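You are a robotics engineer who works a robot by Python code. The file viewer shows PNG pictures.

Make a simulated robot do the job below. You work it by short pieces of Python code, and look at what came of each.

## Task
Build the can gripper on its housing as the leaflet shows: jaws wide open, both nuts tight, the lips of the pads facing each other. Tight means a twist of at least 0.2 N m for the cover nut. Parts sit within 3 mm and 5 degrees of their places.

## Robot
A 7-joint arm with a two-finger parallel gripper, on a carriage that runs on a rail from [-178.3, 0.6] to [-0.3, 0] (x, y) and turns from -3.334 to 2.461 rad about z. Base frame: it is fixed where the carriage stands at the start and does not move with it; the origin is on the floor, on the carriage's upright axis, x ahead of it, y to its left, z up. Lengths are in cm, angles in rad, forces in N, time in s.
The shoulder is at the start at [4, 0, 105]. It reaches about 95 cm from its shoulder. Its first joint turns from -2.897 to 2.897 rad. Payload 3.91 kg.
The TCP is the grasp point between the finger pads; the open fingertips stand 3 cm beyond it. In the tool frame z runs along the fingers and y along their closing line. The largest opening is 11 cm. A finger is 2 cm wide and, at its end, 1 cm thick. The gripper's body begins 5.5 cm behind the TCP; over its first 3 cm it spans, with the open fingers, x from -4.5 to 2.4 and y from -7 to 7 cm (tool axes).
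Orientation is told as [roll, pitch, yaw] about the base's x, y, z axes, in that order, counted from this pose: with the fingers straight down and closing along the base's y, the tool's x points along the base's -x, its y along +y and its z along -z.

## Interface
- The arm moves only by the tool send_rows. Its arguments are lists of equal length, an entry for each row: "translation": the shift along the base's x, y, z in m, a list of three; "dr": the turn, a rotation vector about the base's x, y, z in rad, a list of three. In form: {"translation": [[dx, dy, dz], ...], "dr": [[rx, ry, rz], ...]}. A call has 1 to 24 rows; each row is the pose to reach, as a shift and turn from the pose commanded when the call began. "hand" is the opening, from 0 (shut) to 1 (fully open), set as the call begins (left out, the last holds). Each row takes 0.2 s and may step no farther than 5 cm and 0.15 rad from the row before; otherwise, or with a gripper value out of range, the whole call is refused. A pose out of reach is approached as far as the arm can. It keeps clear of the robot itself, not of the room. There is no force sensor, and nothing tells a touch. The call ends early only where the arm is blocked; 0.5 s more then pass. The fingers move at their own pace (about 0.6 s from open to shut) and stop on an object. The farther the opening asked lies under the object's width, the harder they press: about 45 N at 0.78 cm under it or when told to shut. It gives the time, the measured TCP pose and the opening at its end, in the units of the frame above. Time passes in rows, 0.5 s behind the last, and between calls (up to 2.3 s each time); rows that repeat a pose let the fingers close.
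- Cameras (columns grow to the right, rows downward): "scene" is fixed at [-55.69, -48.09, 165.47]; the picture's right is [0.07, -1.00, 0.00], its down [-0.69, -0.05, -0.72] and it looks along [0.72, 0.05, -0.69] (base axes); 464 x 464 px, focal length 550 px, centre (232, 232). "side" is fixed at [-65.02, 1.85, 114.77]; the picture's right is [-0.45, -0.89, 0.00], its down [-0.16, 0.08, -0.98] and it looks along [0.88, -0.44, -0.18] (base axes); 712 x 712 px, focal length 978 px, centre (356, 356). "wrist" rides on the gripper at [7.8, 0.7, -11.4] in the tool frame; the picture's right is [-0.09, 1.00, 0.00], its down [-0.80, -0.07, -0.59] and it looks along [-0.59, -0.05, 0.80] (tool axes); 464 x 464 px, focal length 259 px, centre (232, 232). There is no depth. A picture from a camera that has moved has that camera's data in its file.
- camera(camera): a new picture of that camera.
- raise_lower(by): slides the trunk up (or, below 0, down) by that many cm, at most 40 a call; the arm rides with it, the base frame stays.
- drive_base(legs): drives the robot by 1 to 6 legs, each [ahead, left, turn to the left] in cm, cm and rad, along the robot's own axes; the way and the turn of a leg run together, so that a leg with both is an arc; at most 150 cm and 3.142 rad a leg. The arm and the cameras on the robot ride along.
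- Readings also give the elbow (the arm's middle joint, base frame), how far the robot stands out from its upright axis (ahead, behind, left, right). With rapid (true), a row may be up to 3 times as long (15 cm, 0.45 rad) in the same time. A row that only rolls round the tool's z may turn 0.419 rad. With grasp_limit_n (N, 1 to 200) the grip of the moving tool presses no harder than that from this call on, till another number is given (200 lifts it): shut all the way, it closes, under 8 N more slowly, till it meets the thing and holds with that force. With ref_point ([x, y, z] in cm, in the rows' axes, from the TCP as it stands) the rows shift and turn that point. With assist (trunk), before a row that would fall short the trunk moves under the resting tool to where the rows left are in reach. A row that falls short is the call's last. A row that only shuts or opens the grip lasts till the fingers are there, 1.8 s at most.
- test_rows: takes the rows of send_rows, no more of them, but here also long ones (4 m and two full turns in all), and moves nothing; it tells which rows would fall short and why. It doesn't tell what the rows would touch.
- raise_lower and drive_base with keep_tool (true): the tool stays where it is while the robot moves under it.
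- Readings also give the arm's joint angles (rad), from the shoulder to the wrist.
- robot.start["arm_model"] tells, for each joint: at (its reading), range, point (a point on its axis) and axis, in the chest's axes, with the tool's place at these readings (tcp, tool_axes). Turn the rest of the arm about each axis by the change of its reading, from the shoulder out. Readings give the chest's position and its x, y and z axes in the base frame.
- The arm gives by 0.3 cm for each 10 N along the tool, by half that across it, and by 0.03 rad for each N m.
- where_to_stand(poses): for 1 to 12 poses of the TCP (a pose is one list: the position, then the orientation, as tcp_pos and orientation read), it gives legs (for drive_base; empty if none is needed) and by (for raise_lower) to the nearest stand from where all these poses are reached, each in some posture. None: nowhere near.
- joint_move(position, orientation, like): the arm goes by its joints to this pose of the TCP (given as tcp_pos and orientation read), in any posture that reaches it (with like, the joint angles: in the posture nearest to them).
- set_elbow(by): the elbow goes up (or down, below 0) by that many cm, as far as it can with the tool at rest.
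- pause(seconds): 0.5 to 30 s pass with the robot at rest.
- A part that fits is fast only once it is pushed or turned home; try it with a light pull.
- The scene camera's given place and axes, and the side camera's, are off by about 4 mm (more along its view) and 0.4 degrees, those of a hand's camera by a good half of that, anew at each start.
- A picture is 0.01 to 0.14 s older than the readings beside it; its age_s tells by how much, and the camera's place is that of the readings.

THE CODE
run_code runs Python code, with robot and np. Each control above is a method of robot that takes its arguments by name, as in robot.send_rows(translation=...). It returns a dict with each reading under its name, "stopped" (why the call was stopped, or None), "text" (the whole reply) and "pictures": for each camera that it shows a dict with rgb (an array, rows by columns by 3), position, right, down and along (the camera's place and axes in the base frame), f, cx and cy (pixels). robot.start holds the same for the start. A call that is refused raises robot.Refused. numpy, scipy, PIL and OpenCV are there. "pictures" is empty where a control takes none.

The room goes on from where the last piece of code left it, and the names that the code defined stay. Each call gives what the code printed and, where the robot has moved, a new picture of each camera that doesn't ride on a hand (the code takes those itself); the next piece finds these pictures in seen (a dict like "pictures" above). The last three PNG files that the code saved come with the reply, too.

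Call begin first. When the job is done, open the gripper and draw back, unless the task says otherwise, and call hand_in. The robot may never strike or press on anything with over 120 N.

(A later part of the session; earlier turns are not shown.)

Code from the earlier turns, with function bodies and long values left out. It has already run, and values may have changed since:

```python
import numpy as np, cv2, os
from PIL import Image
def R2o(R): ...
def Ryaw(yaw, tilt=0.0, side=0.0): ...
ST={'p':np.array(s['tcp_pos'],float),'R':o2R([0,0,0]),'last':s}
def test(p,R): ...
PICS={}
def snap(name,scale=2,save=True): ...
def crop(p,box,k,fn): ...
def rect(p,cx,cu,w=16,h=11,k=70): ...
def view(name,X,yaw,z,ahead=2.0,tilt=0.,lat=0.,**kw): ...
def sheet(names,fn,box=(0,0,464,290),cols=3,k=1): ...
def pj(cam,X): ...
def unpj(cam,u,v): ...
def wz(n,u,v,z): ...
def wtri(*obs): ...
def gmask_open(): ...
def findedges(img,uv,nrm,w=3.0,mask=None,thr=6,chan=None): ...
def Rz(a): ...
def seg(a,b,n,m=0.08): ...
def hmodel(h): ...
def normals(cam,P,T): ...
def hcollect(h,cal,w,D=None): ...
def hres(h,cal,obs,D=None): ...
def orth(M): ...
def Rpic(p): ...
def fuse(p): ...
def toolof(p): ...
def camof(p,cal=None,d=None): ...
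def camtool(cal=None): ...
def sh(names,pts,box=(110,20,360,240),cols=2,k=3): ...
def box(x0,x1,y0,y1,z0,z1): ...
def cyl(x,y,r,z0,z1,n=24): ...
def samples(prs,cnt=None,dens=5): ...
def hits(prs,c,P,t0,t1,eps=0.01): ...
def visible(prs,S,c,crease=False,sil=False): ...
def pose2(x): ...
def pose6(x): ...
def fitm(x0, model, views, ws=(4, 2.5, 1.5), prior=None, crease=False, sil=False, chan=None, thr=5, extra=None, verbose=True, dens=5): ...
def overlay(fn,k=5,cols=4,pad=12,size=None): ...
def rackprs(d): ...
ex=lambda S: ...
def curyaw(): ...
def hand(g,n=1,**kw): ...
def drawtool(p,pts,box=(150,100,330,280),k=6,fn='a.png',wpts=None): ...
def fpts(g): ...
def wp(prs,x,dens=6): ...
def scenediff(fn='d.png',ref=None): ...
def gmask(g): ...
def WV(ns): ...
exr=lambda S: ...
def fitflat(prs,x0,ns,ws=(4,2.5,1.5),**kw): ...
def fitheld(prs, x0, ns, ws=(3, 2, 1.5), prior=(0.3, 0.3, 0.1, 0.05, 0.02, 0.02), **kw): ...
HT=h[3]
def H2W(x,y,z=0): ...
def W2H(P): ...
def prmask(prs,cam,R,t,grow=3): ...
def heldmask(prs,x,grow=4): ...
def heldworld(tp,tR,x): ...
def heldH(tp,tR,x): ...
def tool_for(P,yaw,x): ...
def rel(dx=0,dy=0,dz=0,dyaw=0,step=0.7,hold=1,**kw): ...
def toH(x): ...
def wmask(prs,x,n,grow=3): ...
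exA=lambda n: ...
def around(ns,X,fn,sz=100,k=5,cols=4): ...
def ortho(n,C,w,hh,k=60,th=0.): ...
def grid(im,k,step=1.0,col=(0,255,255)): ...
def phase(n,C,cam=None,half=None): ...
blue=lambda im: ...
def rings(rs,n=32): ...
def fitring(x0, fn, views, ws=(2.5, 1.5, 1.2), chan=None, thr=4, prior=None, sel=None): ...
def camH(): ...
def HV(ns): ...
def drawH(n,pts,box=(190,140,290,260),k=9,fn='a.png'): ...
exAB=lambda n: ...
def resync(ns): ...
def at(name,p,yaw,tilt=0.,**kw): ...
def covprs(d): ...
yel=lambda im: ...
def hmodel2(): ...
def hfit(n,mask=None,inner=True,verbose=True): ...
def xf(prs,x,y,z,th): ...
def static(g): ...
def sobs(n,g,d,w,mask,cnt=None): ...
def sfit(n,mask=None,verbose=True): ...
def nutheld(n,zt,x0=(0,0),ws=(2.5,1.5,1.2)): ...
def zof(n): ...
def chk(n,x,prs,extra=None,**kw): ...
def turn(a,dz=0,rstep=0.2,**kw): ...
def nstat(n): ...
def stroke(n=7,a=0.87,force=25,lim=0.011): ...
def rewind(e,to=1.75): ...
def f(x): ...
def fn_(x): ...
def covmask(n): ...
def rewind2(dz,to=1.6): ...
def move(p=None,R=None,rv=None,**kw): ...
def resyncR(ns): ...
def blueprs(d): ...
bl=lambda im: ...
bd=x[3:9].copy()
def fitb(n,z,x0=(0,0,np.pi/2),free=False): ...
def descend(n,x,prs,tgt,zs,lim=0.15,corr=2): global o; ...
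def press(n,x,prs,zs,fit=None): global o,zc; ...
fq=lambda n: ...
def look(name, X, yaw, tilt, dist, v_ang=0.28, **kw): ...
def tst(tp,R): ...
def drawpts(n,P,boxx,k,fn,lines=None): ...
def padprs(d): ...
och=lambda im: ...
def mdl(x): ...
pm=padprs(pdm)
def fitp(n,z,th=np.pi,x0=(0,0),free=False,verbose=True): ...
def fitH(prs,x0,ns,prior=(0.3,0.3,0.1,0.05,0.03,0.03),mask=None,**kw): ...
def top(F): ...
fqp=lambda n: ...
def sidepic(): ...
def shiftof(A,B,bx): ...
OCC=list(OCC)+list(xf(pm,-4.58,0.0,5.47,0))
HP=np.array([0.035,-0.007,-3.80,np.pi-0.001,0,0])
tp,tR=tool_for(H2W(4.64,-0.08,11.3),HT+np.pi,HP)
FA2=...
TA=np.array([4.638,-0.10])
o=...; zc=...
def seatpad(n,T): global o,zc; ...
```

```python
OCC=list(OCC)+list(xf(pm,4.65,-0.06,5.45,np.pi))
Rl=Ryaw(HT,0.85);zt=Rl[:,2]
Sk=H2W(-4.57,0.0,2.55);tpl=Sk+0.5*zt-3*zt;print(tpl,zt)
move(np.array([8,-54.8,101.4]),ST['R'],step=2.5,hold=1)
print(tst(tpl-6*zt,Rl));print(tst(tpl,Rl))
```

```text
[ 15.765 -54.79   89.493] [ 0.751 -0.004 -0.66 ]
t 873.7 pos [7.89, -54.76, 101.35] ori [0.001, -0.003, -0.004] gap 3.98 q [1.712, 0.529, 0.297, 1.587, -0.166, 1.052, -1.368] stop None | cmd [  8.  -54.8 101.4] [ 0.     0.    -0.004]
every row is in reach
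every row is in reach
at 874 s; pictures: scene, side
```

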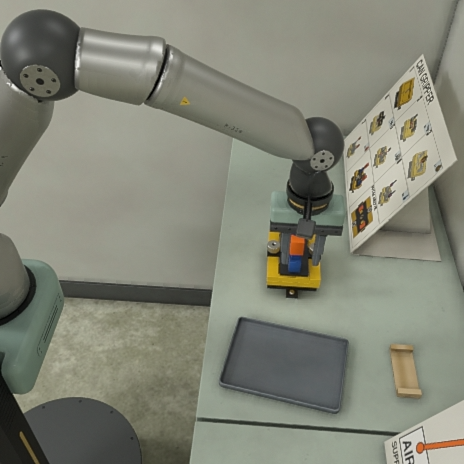

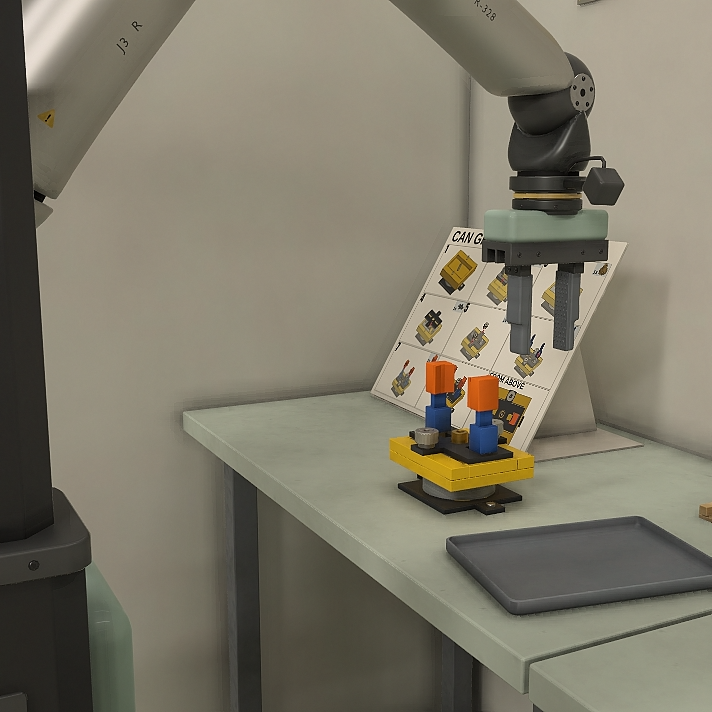

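```python
move(np.array([8,-54.8,98.]),Rl,step=1.0,rstep=0.08,hold=1)
move(tpl-6*zt,Rl,step=0.8,hold=2)
snap('v0',save=False);T_=sfit('v0')
Image.fromarray(PICS['v0']['rgb']).resize((928,928),Image.BICUBIC).save('a.png')
```

```text
t 876.3 pos [7.91, -54.84, 98.01] ori [0.006, -0.849, -0.006] gap 3.98 q [2.239, 0.784, 0.674, 1.632, 0.457, 1.021, -1.969] stop None | cmd [  8.  -54.8  98. ] [-0.    -0.85  -0.005]
t 878.2 pos [11.24, -54.7, 93.41] ori [0.004, -0.849, -0.005] gap 3.98 q [2.183, 0.855, 0.668, 1.67, 0.464, 0.897, -1.997] stop None | cmd [ 11.257 -54.769  93.453] [-0.    -0.85  -0.005]
sfit n 162 rms 0.37 tool in H [-10.903   0.09    8.211] ori [ 0.003 -0.85  -0.001] true-cmd [0.054 0.09  0.051]
at 878 s; pictures: scene, side, a.png
```

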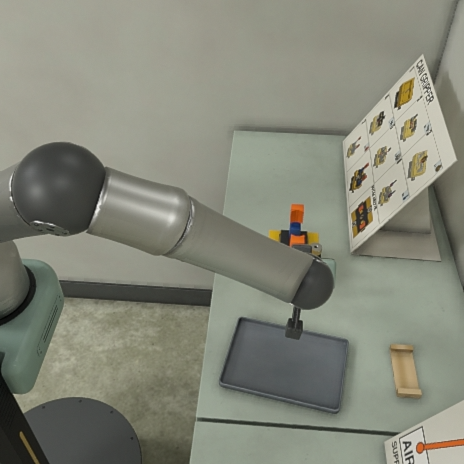

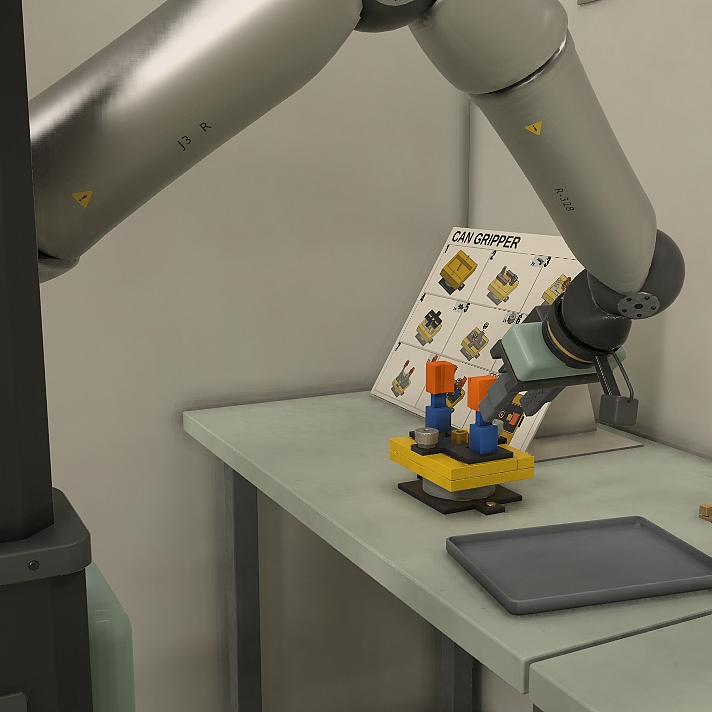

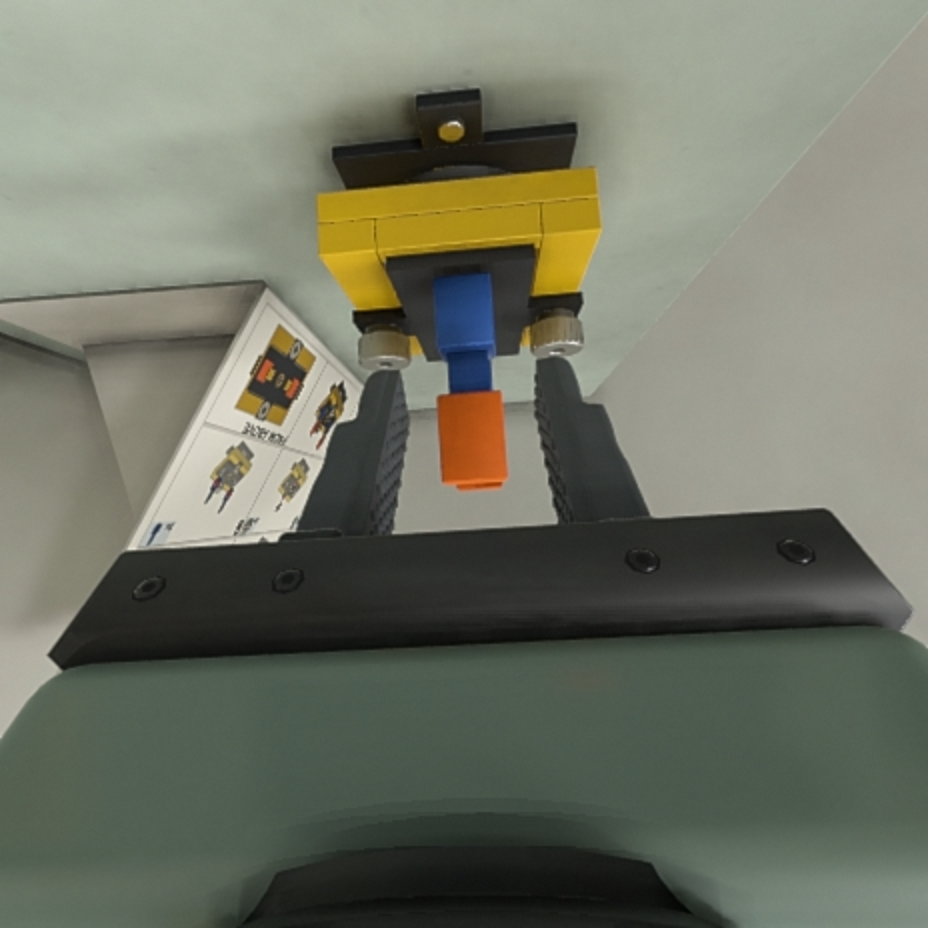

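```python
FBs=fitH(blueprs(bd)[:1],[-4.57,0.0,0.91,0,0,0],['v0'],prior=(0.03,0.3,0.03,0.02,0.01,0.01),thr=5,sil=True);print(FBs)
off=T_[0]-ST['p']
tg=tpl-off*0.8+[0,FBs[1],0]
move(tg-2.5*zt,Rl,step=0.6,hold=1)
snap('v1',save=False);T_=sfit('v1')
move(tg,Rl,step=0.4,hold=2)
snap('v2',save=False);T_=sfit('v2');tip=W2H(T_[0]+3*T_[1][:,2]);print('tip centre in H',tip)
sheet(['v1','v2'],'a.png',(132,100,332,300),2,4)
```

```text
rms [(0.45, 71)]
[-4.565  0.04   0.949  0.074  0.022  0.036]
t 879.9 pos [13.86, -54.87, 90.86] ori [0.004, -0.849, -0.006] gap 3.98 q [2.14, 0.899, 0.668, 1.681, 0.469, 0.827, -2.002] stop None | cmd [ 13.844 -54.813  91.102] [-0.    -0.85  -0.005]
sfit n 165 rms 0.40 tool in H [-8.333  0.069  5.843] ori [ 0.003 -0.849 -0.002] true-cmd [0.037 0.101 0.034]
t 881.8 pos [15.63, -54.7, 89.42] ori [0.004, -0.849, -0.006] gap 3.98 q [2.107, 0.93, 0.67, 1.684, 0.475, 0.778, -2.004] stop None | cmd [ 15.722 -54.822  89.452] [-0.    -0.85  -0.005]
sfit n 136 rms 0.39 tool in H [-6.46   0.034  4.203] ori [ 0.002 -0.849 -0.   ] true-cmd [0.031 0.066 0.045]
tip centre in H [-4.208  0.039  2.222]
at 882 s; pictures: scene, side, a.png
```

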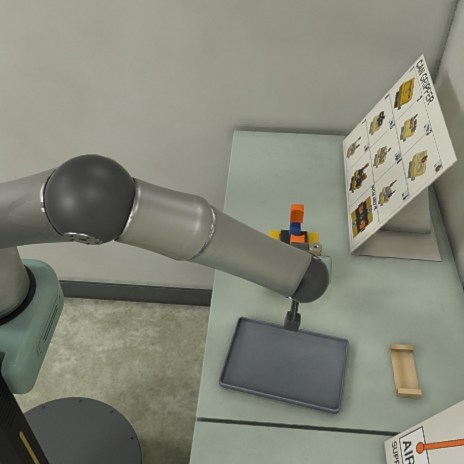

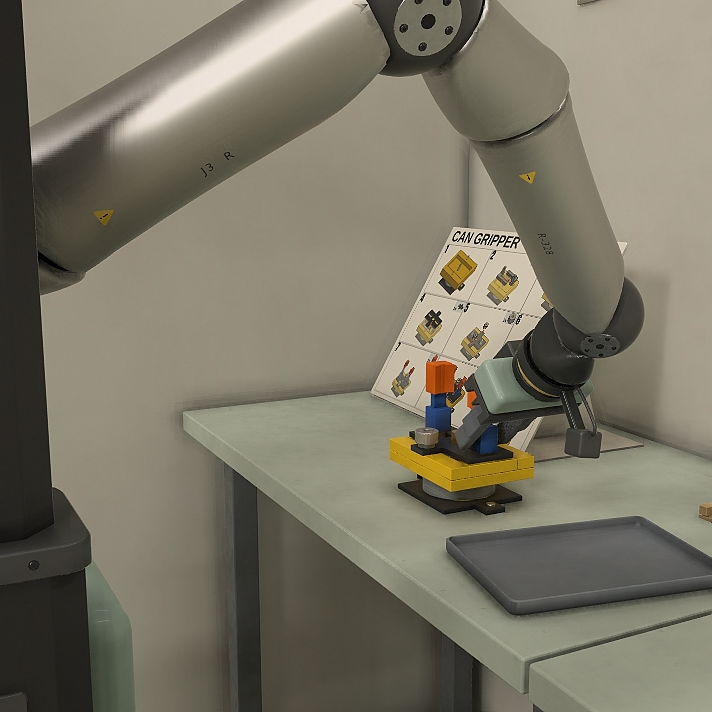

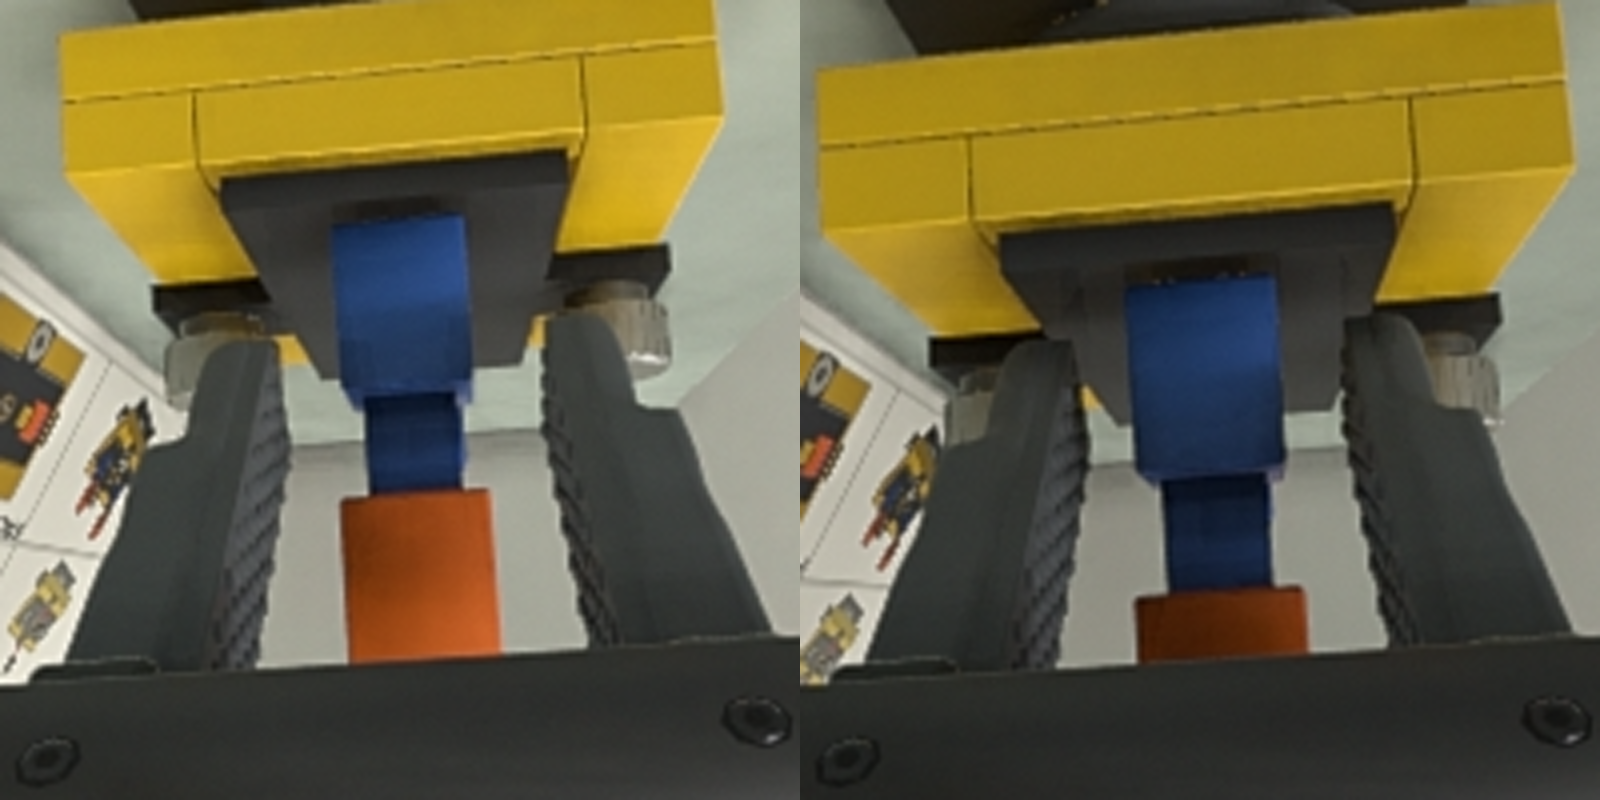

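```python
hand(0,n=14,grasp_limit_n=1.5)
for k in range(3):
    if ST['last']['finger_gap']>2.25: hand(0,n=10)
snap('v3',save=False);W0=PICS['v3']['rgb'].copy();S0=sidepic()
zz=0
for z in [0.12,0.22,0.32,0.42]:
    rel(dz=z-zz,verbose=False);zz=z
    snap('v4',save=False);W1=PICS['v4']['rgb'];S1=sidepic()
    a=shiftof(W0,W1,(218,163,248,178));b=shiftof(W0,W1,(168,130,200,165));c=shiftof(W0,W1,(222,242,254,254))
    print('cmd %.2f'%z,'wrist px: socket',a,'pad',c,'housing',b,'| side hand',shiftof(S0,S1,(480,355,590,420))/10.5,ST['last']['finger_gap'])
    if abs(b[1])>3 and abs(a[1])<1: break
sheet(['v3','v4'],'a.png',(132,100,332,300),2,4)
```

```text
t 886.0 pos [15.64, -54.7, 89.42] ori [0.004, -0.849, -0.006] gap 2.18 q [2.107, 0.93, 0.67, 1.684, 0.475, 0.778, -2.004] stop None | cmd [ 15.722 -54.822  89.452] [-0.    -0.85  -0.005]
cmd 0.12 wrist px: socket [ 0.    -0.181] pad [-0.001 -0.017] housing [ 0.037 -0.253] | side hand [-0.002 -0.04 ] 2.18
cmd 0.22 wrist px: socket [ 0.184 -1.13 ] pad [-0.041 -0.553] housing [-0.152 -1.595] | side hand [-0.008 -0.125] 2.21
cmd 0.32 wrist px: socket [ 0.342 -2.847] pad [-0.161 -2.451] housing [-0.293 -3.497] | side hand [-0.009 -0.229] 2.19
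cmd 0.42 wrist px: socket [-0.515 -4.138] pad [-0.243 -4.087] housing [-0.009 -4.734] | side hand [ 0.024 -0.307] 2.19
at 888 s; pictures: scene, side, a.png
```

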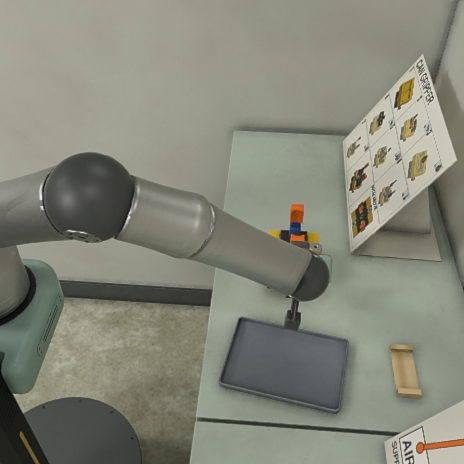

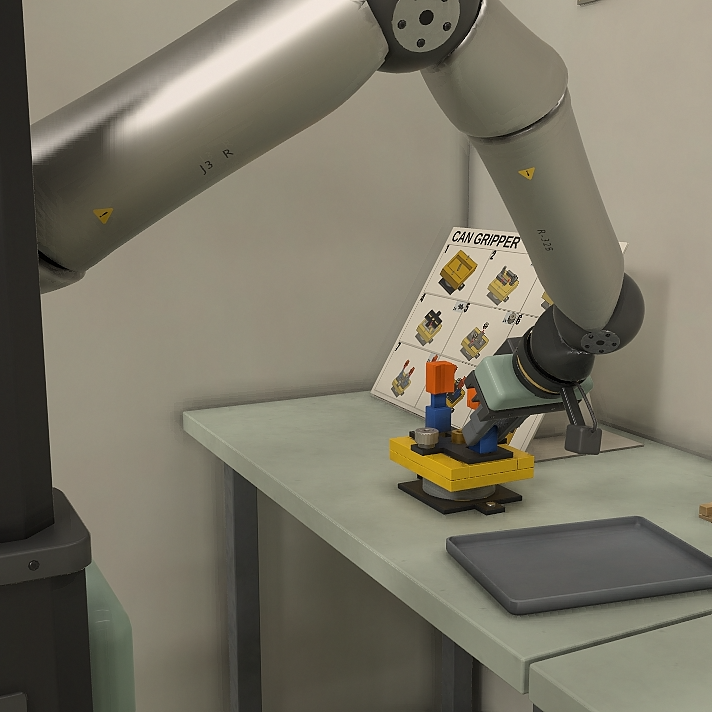

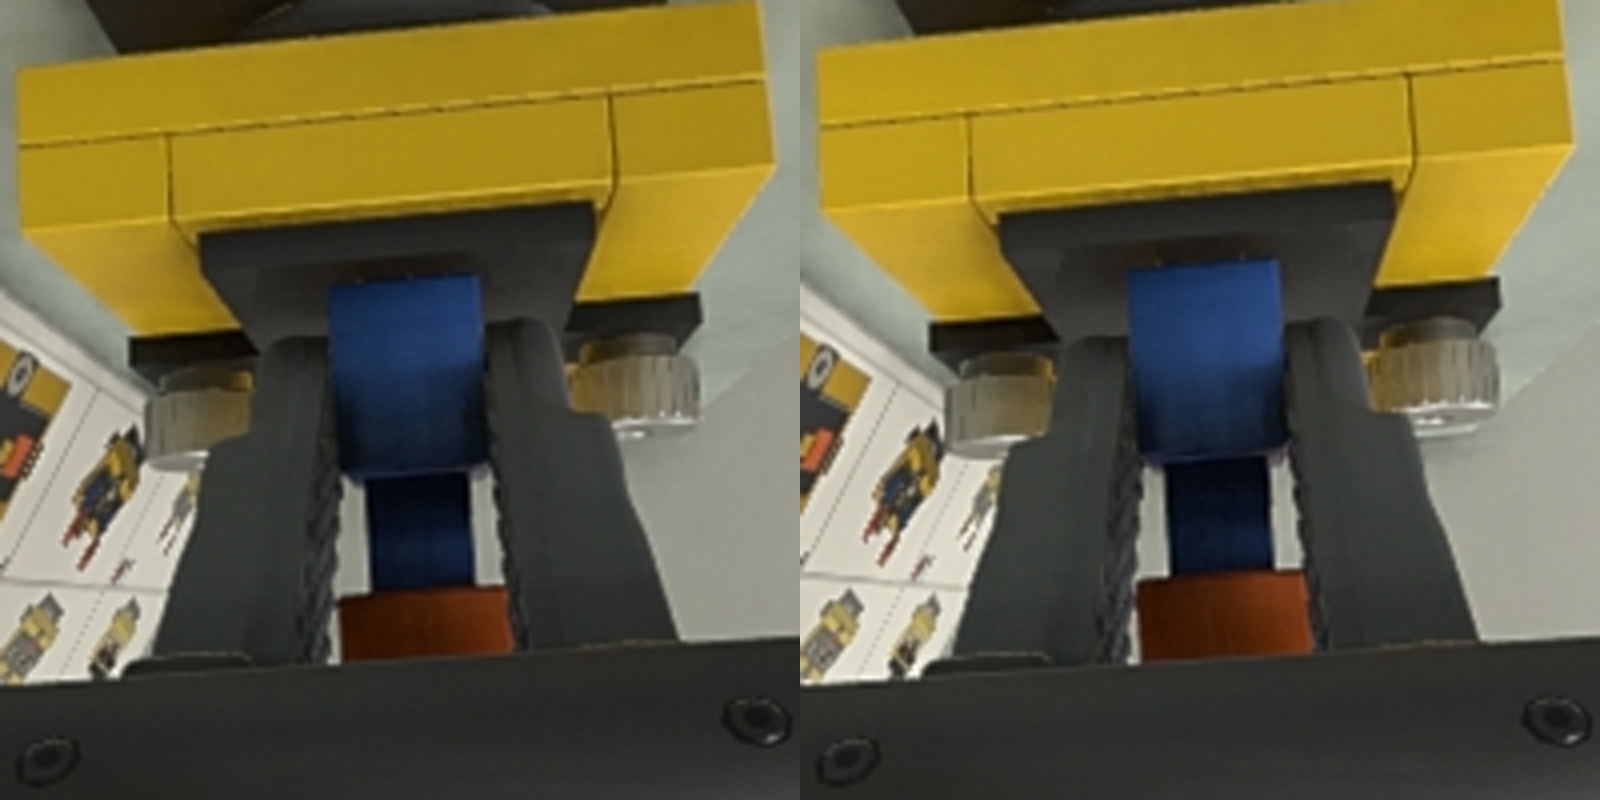

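```python
hand(0.36,n=4,grasp_limit_n=40)
hand(0.36,n=2);assert ST['last']['finger_gap']>3.7
move(ST['p']-7*zt,Rl,step=0.7,hold=1)
snap('w0',save=False);sfit('w0')
move(np.array([8,-54.8,101.5]),Ryaw(0,0),step=1.0,rstep=0.1,hold=0,hand=0.8)
move(np.array([17,-55,102.5]),Ryaw(-1.576,0),step=1.2,rstep=0.13,hold=2);snap('w1',save=False);sfit('w1')
move(np.array([22.2,-58,102.5]),Ryaw(-1.576,0),step=1.2,hold=2);snap('w2',save=False);sfit('w2')
move(np.array([27,-55,102.5]),Ryaw(-1.576,0),step=1.2,hold=2);snap('w3',save=False);sfit('w3')
ns=['w1','w2','w3']
PA_=fitH(pm,[4.64,-0.06,5.45,np.pi,0,0],ns,thr=5,sil=True);print('pad A',PA_);overlay('b.png',5,3)
PB_=fitH(pm,[-4.58,0,5.45,0,0,0],ns,thr=5,sil=True);print('pad B',PB_);overlay('c.png',5,3)
crop(PICS['w2'],(112,30,352,230),5,'a.png')
```

```text
t 889.6 pos [15.71, -54.89, 89.83] ori [0.002, -0.847, -0.006] gap 3.98 q [2.107, 0.922, 0.67, 1.684, 0.475, 0.784, -1.997] stop None | cmd [ 15.722 -54.822  89.872] [-0.    -0.85  -0.005]
t 890.1 pos [15.71, -54.89, 89.83] ori [0.002, -0.847, -0.006] gap 3.98 q [2.107, 0.922, 0.67, 1.684, 0.475, 0.784, -1.997] stop None | cmd [ 15.722 -54.822  89.872] [-0.    -0.85  -0.005]
t 892.5 pos [10.46, -54.79, 94.47] ori [0.002, -0.847, -0.006] gap 3.98 q [2.196, 0.836, 0.668, 1.663, 0.461, 0.925, -1.99] stop None | cmd [ 10.463 -54.797  94.492] [-0.    -0.85  -0.005]
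sfit n 155 rms 0.42 tool in H [-11.759   0.104   9.294] ori [ 0.001 -0.846 -0.001] true-cmd [-0.008  0.136  0.096]
t 894.7 pos [7.96, -54.75, 101.58] ori [-0.001, -0.006, -0.001] gap 8.83 q [1.695, 0.522, 0.267, 1.59, -0.145, 1.047, -1.386] stop None | cmd [  8.  -54.8 101.5] [ 0. -0.  0.]
t 897.9 pos [16.9, -54.95, 102.45] ori [-0.001, -0.002, -1.577] gap 8.83 q [1.304, 0.539, -0.052, 1.51, 0.03, 1.091, 0.216] stop None | cmd [ 17.  -55.  102.5] [ 0.     0.    -1.576]
sfit n 180 rms 0.22 tool in H [-5.211 -0.166 17.187] ori [-0.001 -0.002 -1.572] true-cmd [ 0.001  0.037 -0.02 ]
t 899.6 pos [22.22, -57.95, 102.39] ori [-0.001, -0.001, -1.575] gap 8.83 q [1.236, 0.654, -0.049, 1.314, 0.031, 1.173, 0.29] stop None | cmd [ 22.2 -58.  102.5] [-0.     0.    -1.576]
sfit n 146 rms 0.45 tool in H [ 0.028 -3.143 17.102] ori [ 0.    -0.001 -1.571] true-cmd [ 0.026  0.035 -0.105]
t 901.2 pos [27.06, -54.96, 102.44] ori [-0.001, -0.003, -1.575] gap 8.83 q [1.145, 0.62, -0.045, 1.374, 0.028, 1.147, 0.382] stop None | cmd [ 27.  -55.  102.5] [-0.     0.    -1.576]
sfit n 175 rms 0.30 tool in H [ 4.803 -0.113 17.174] ori [-0.001 -0.002 -1.572] true-cmd [ 0.015  0.042 -0.033]
rms [(0.26, 78), (0.33, 78), (0.31, 72)]
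pad A [ 4.569 -0.062  5.466  3.133  0.014  0.006]
rms [(0.34, 71), (0.29, 78), (0.27, 78)]
pad B [-4.497  0.004  5.443  0.008  0.012 -0.008]
at 901 s; pictures: scene, side, b.png, c.png, a.png
```

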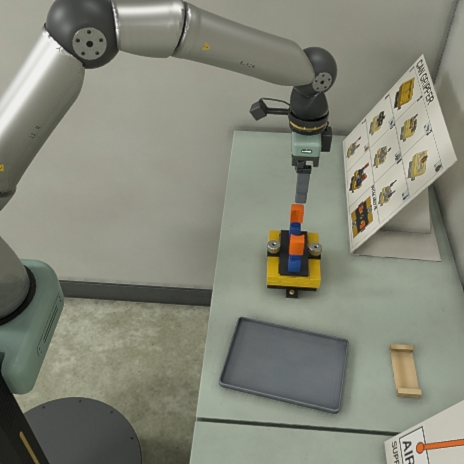

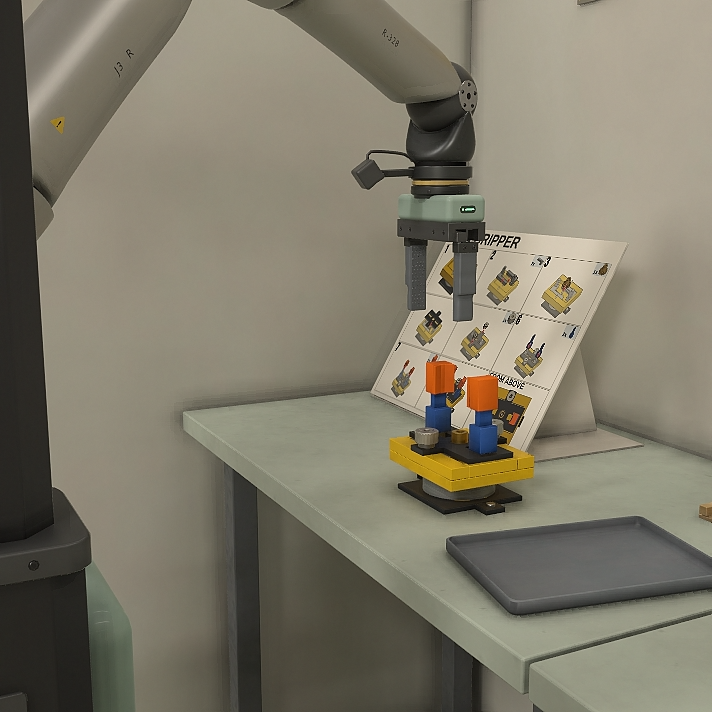

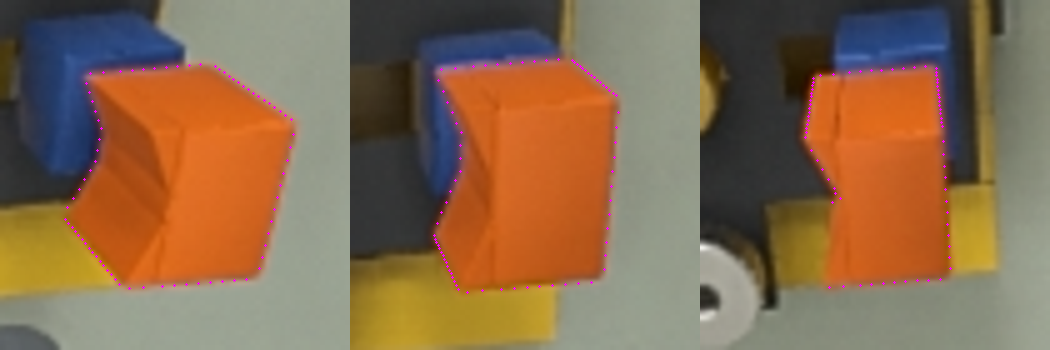

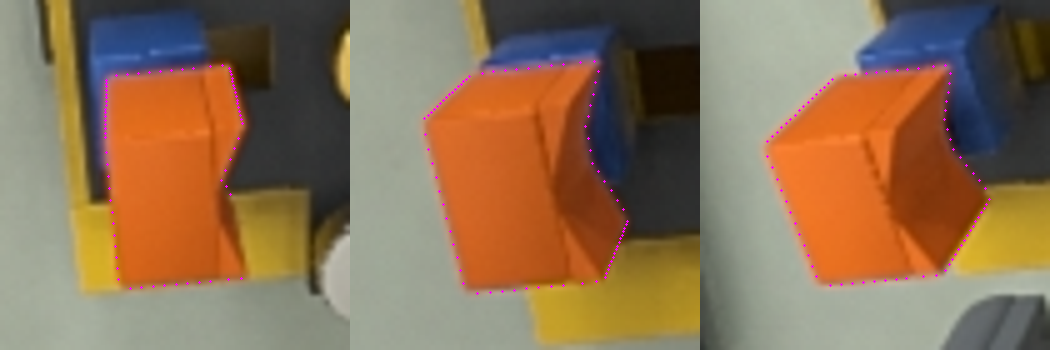

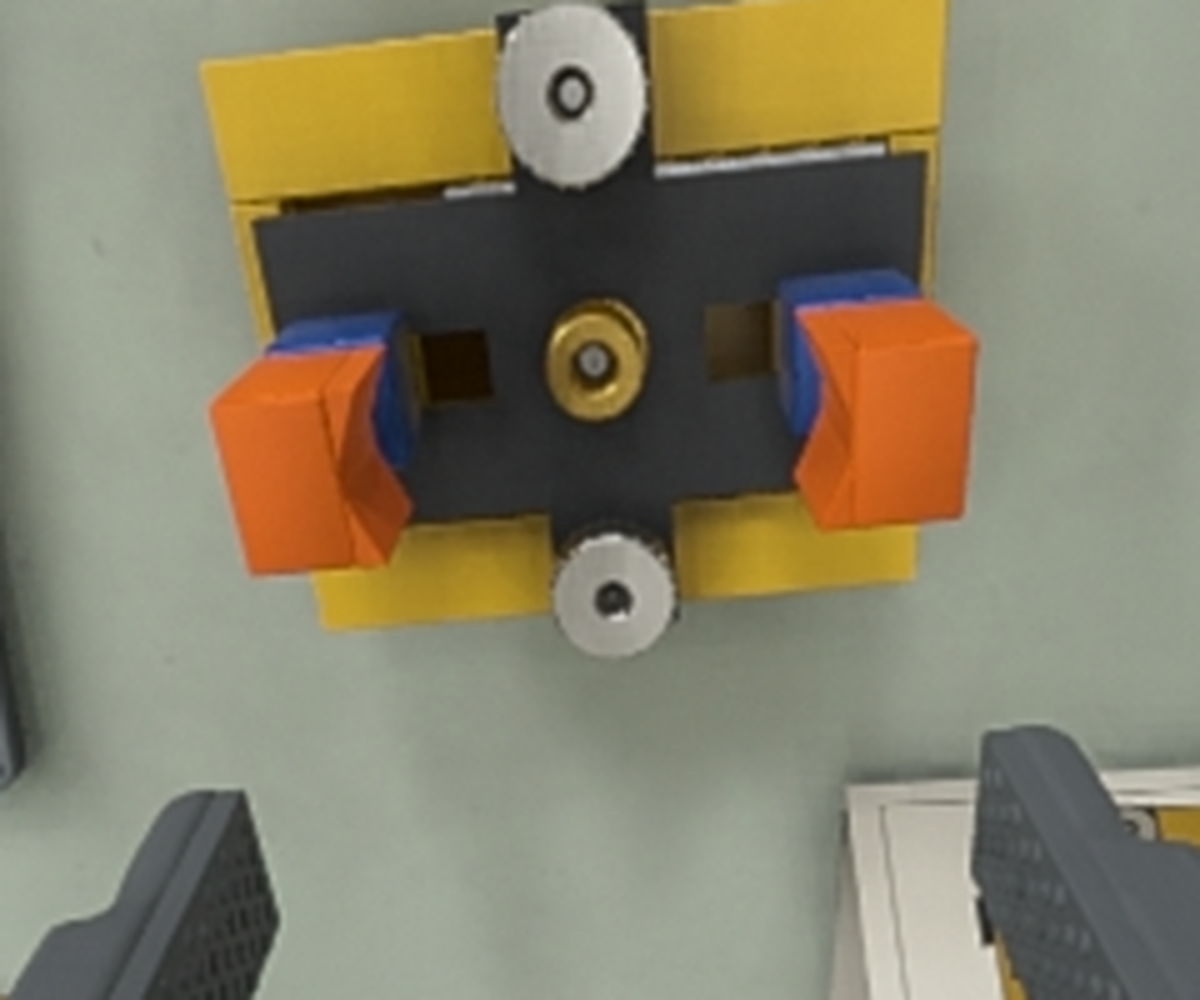

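```python
move(np.array([27,-50,112.]),ST['R'],step=2,hold=0,hand=1.0)
move(np.array([32,-28,116.]),ST['R'],step=2.5,hold=2)
robot.pause(seconds=3)
sc=robot.camera(camera='scene')['pictures']['scene']['rgb'];sd=sidepic()
s0=robot.start['pictures']['scene']['rgb'];d0=robot.start['pictures']['side']['rgb']
bx2=(180,40,464,464)
Image.fromarray(np.hstack([np.array(Image.fromarray(s).crop(bx2).resize((568,848),Image.BICUBIC)) for s in(s0,sc,np.clip(128+2*(sc.astype(int)-s0),0,255).astype(np.uint8))])).save('a.png')
for nm,b in [('tray corner',(215,370,245,398)),('tray corner 2',(330,330,356,350)),('rest',(385,340,425,400)),('leaflet',(345,130,420,230)),('sign',(390,425,450,452))]:
    print(nm,shiftof(s0,sc,b))
Image.fromarray(sd).crop((370,330,560,530)).resize((950,1000),Image.BICUBIC).save('b.png')
```

```text
t 902.9 pos [26.91, -49.92, 111.95] ori [-0.001, -0.003, -1.575] gap 11.01 q [1.098, 0.428, -0.058, 1.415, 0.024, 1.297, 0.421] stop None | cmd [ 27. -50. 112.] [-0.     0.    -1.576]
t 905.3 pos [31.93, -28.0, 115.99] ori [0.001, -0.002, -1.576] gap 11.01 q [0.826, 0.005, 0.042, 1.866, -0.002, 1.269, 0.794] stop None | cmd [ 32. -28. 116.] [-0.     0.    -1.576]
tray corner [-0.398 -0.055]
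tray corner 2 [-0.502 -0.145]
rest [ 0.026 -0.015]
leaflet [-0.008  0.016]
sign [-0.002  0.002]
at 908 s; pictures: scene, side, a.png, b.png
```

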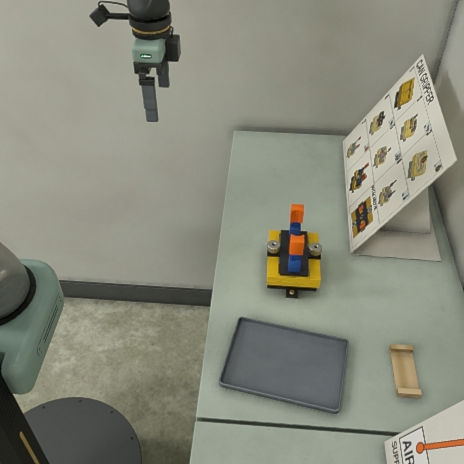

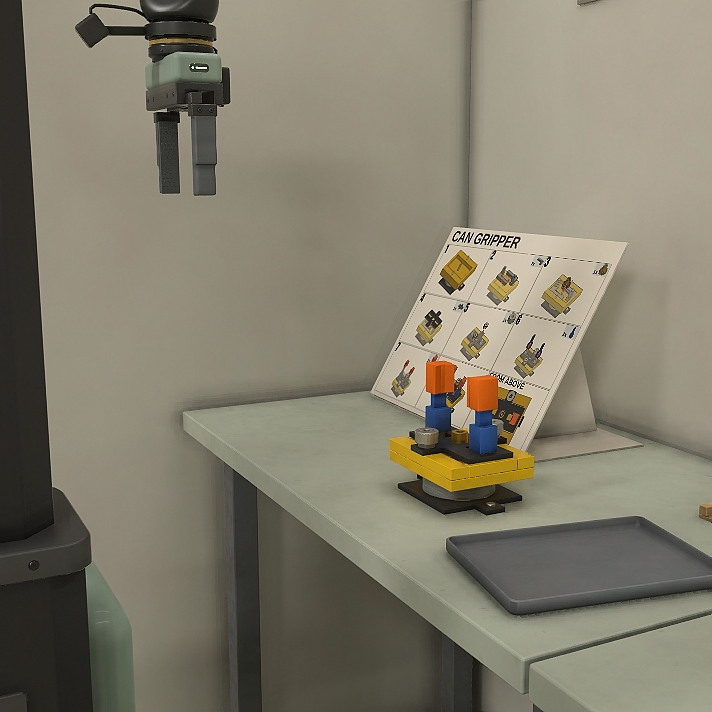

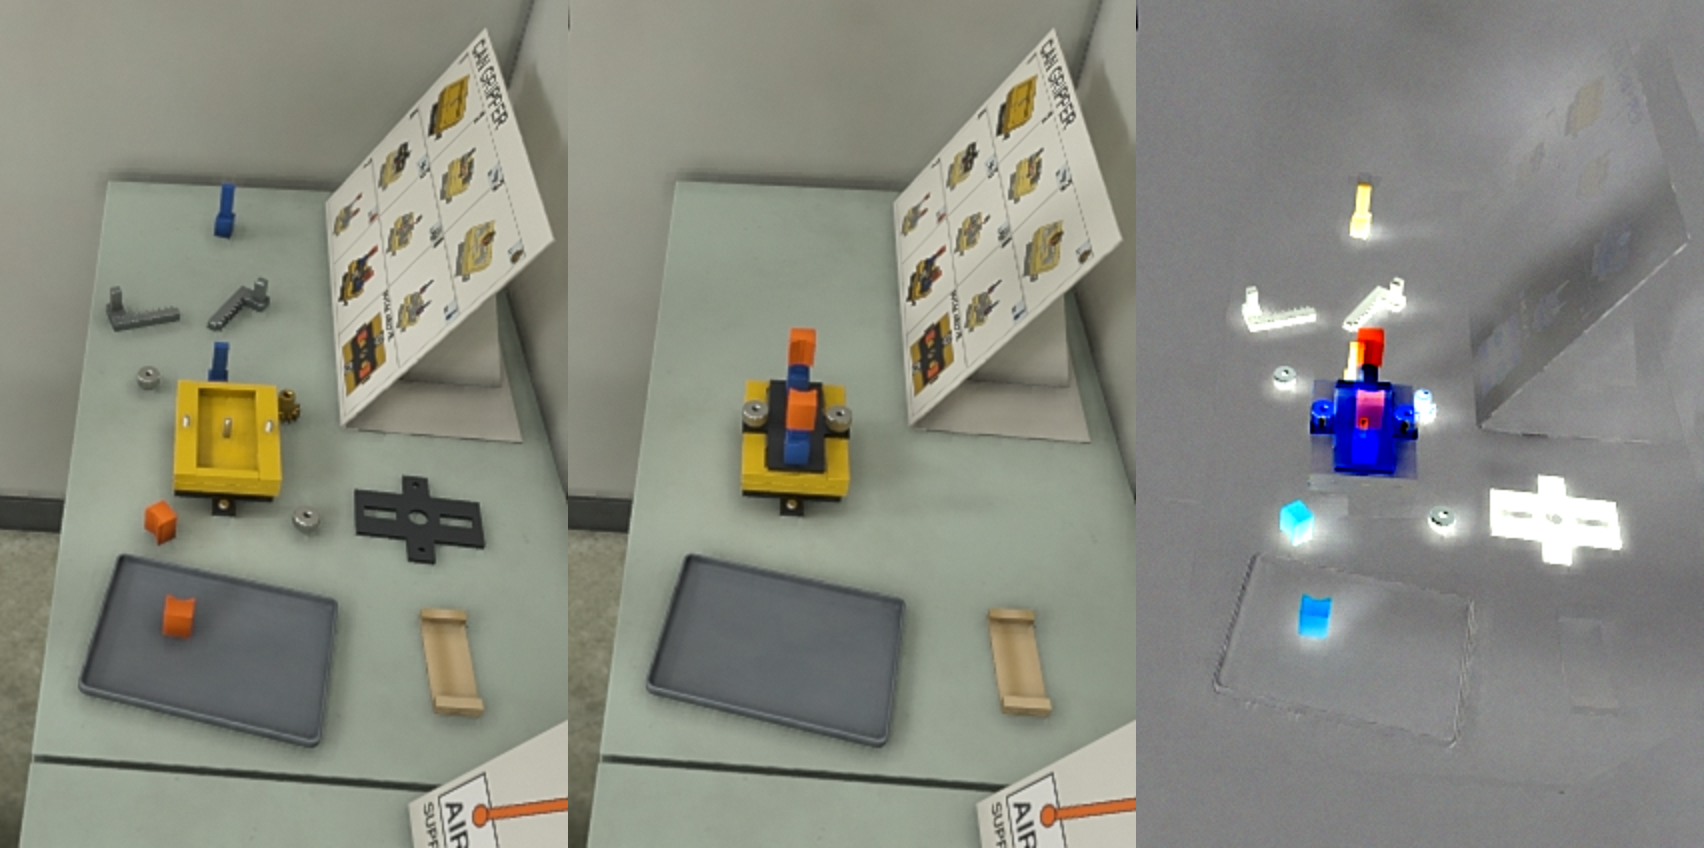

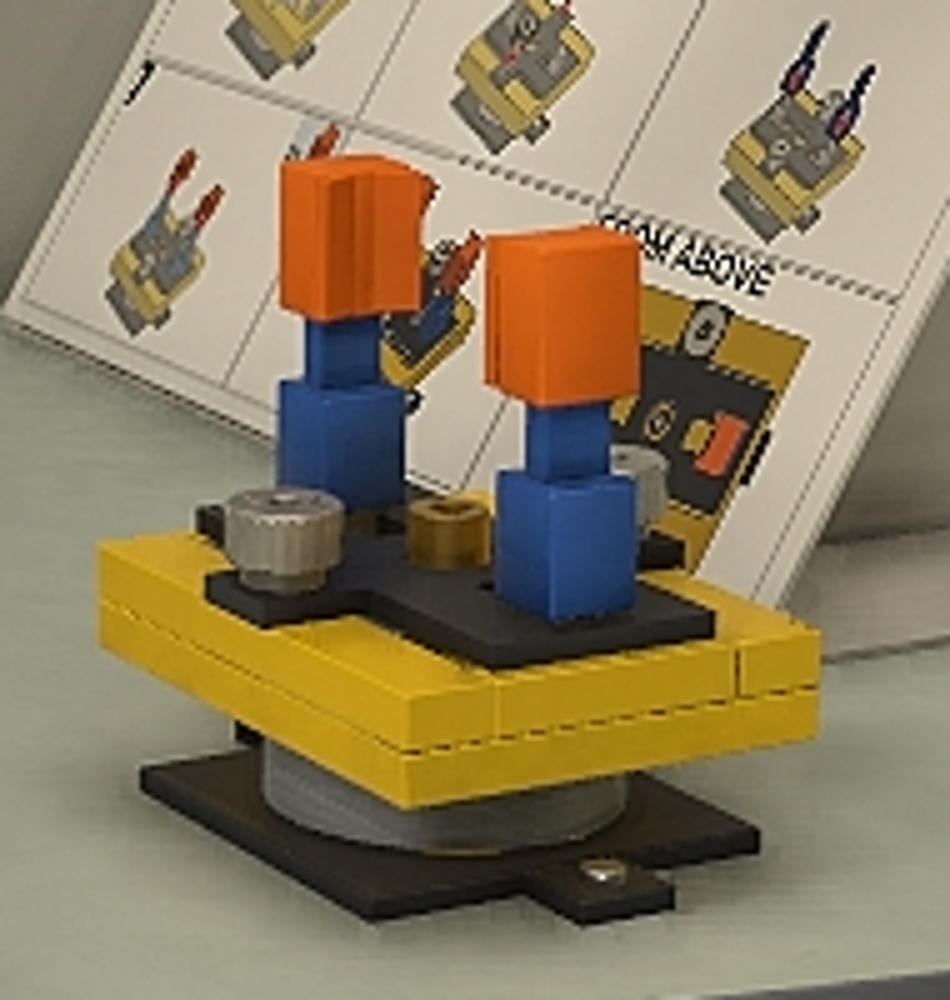

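Request:
hand_in()

```text
Handed in.
```

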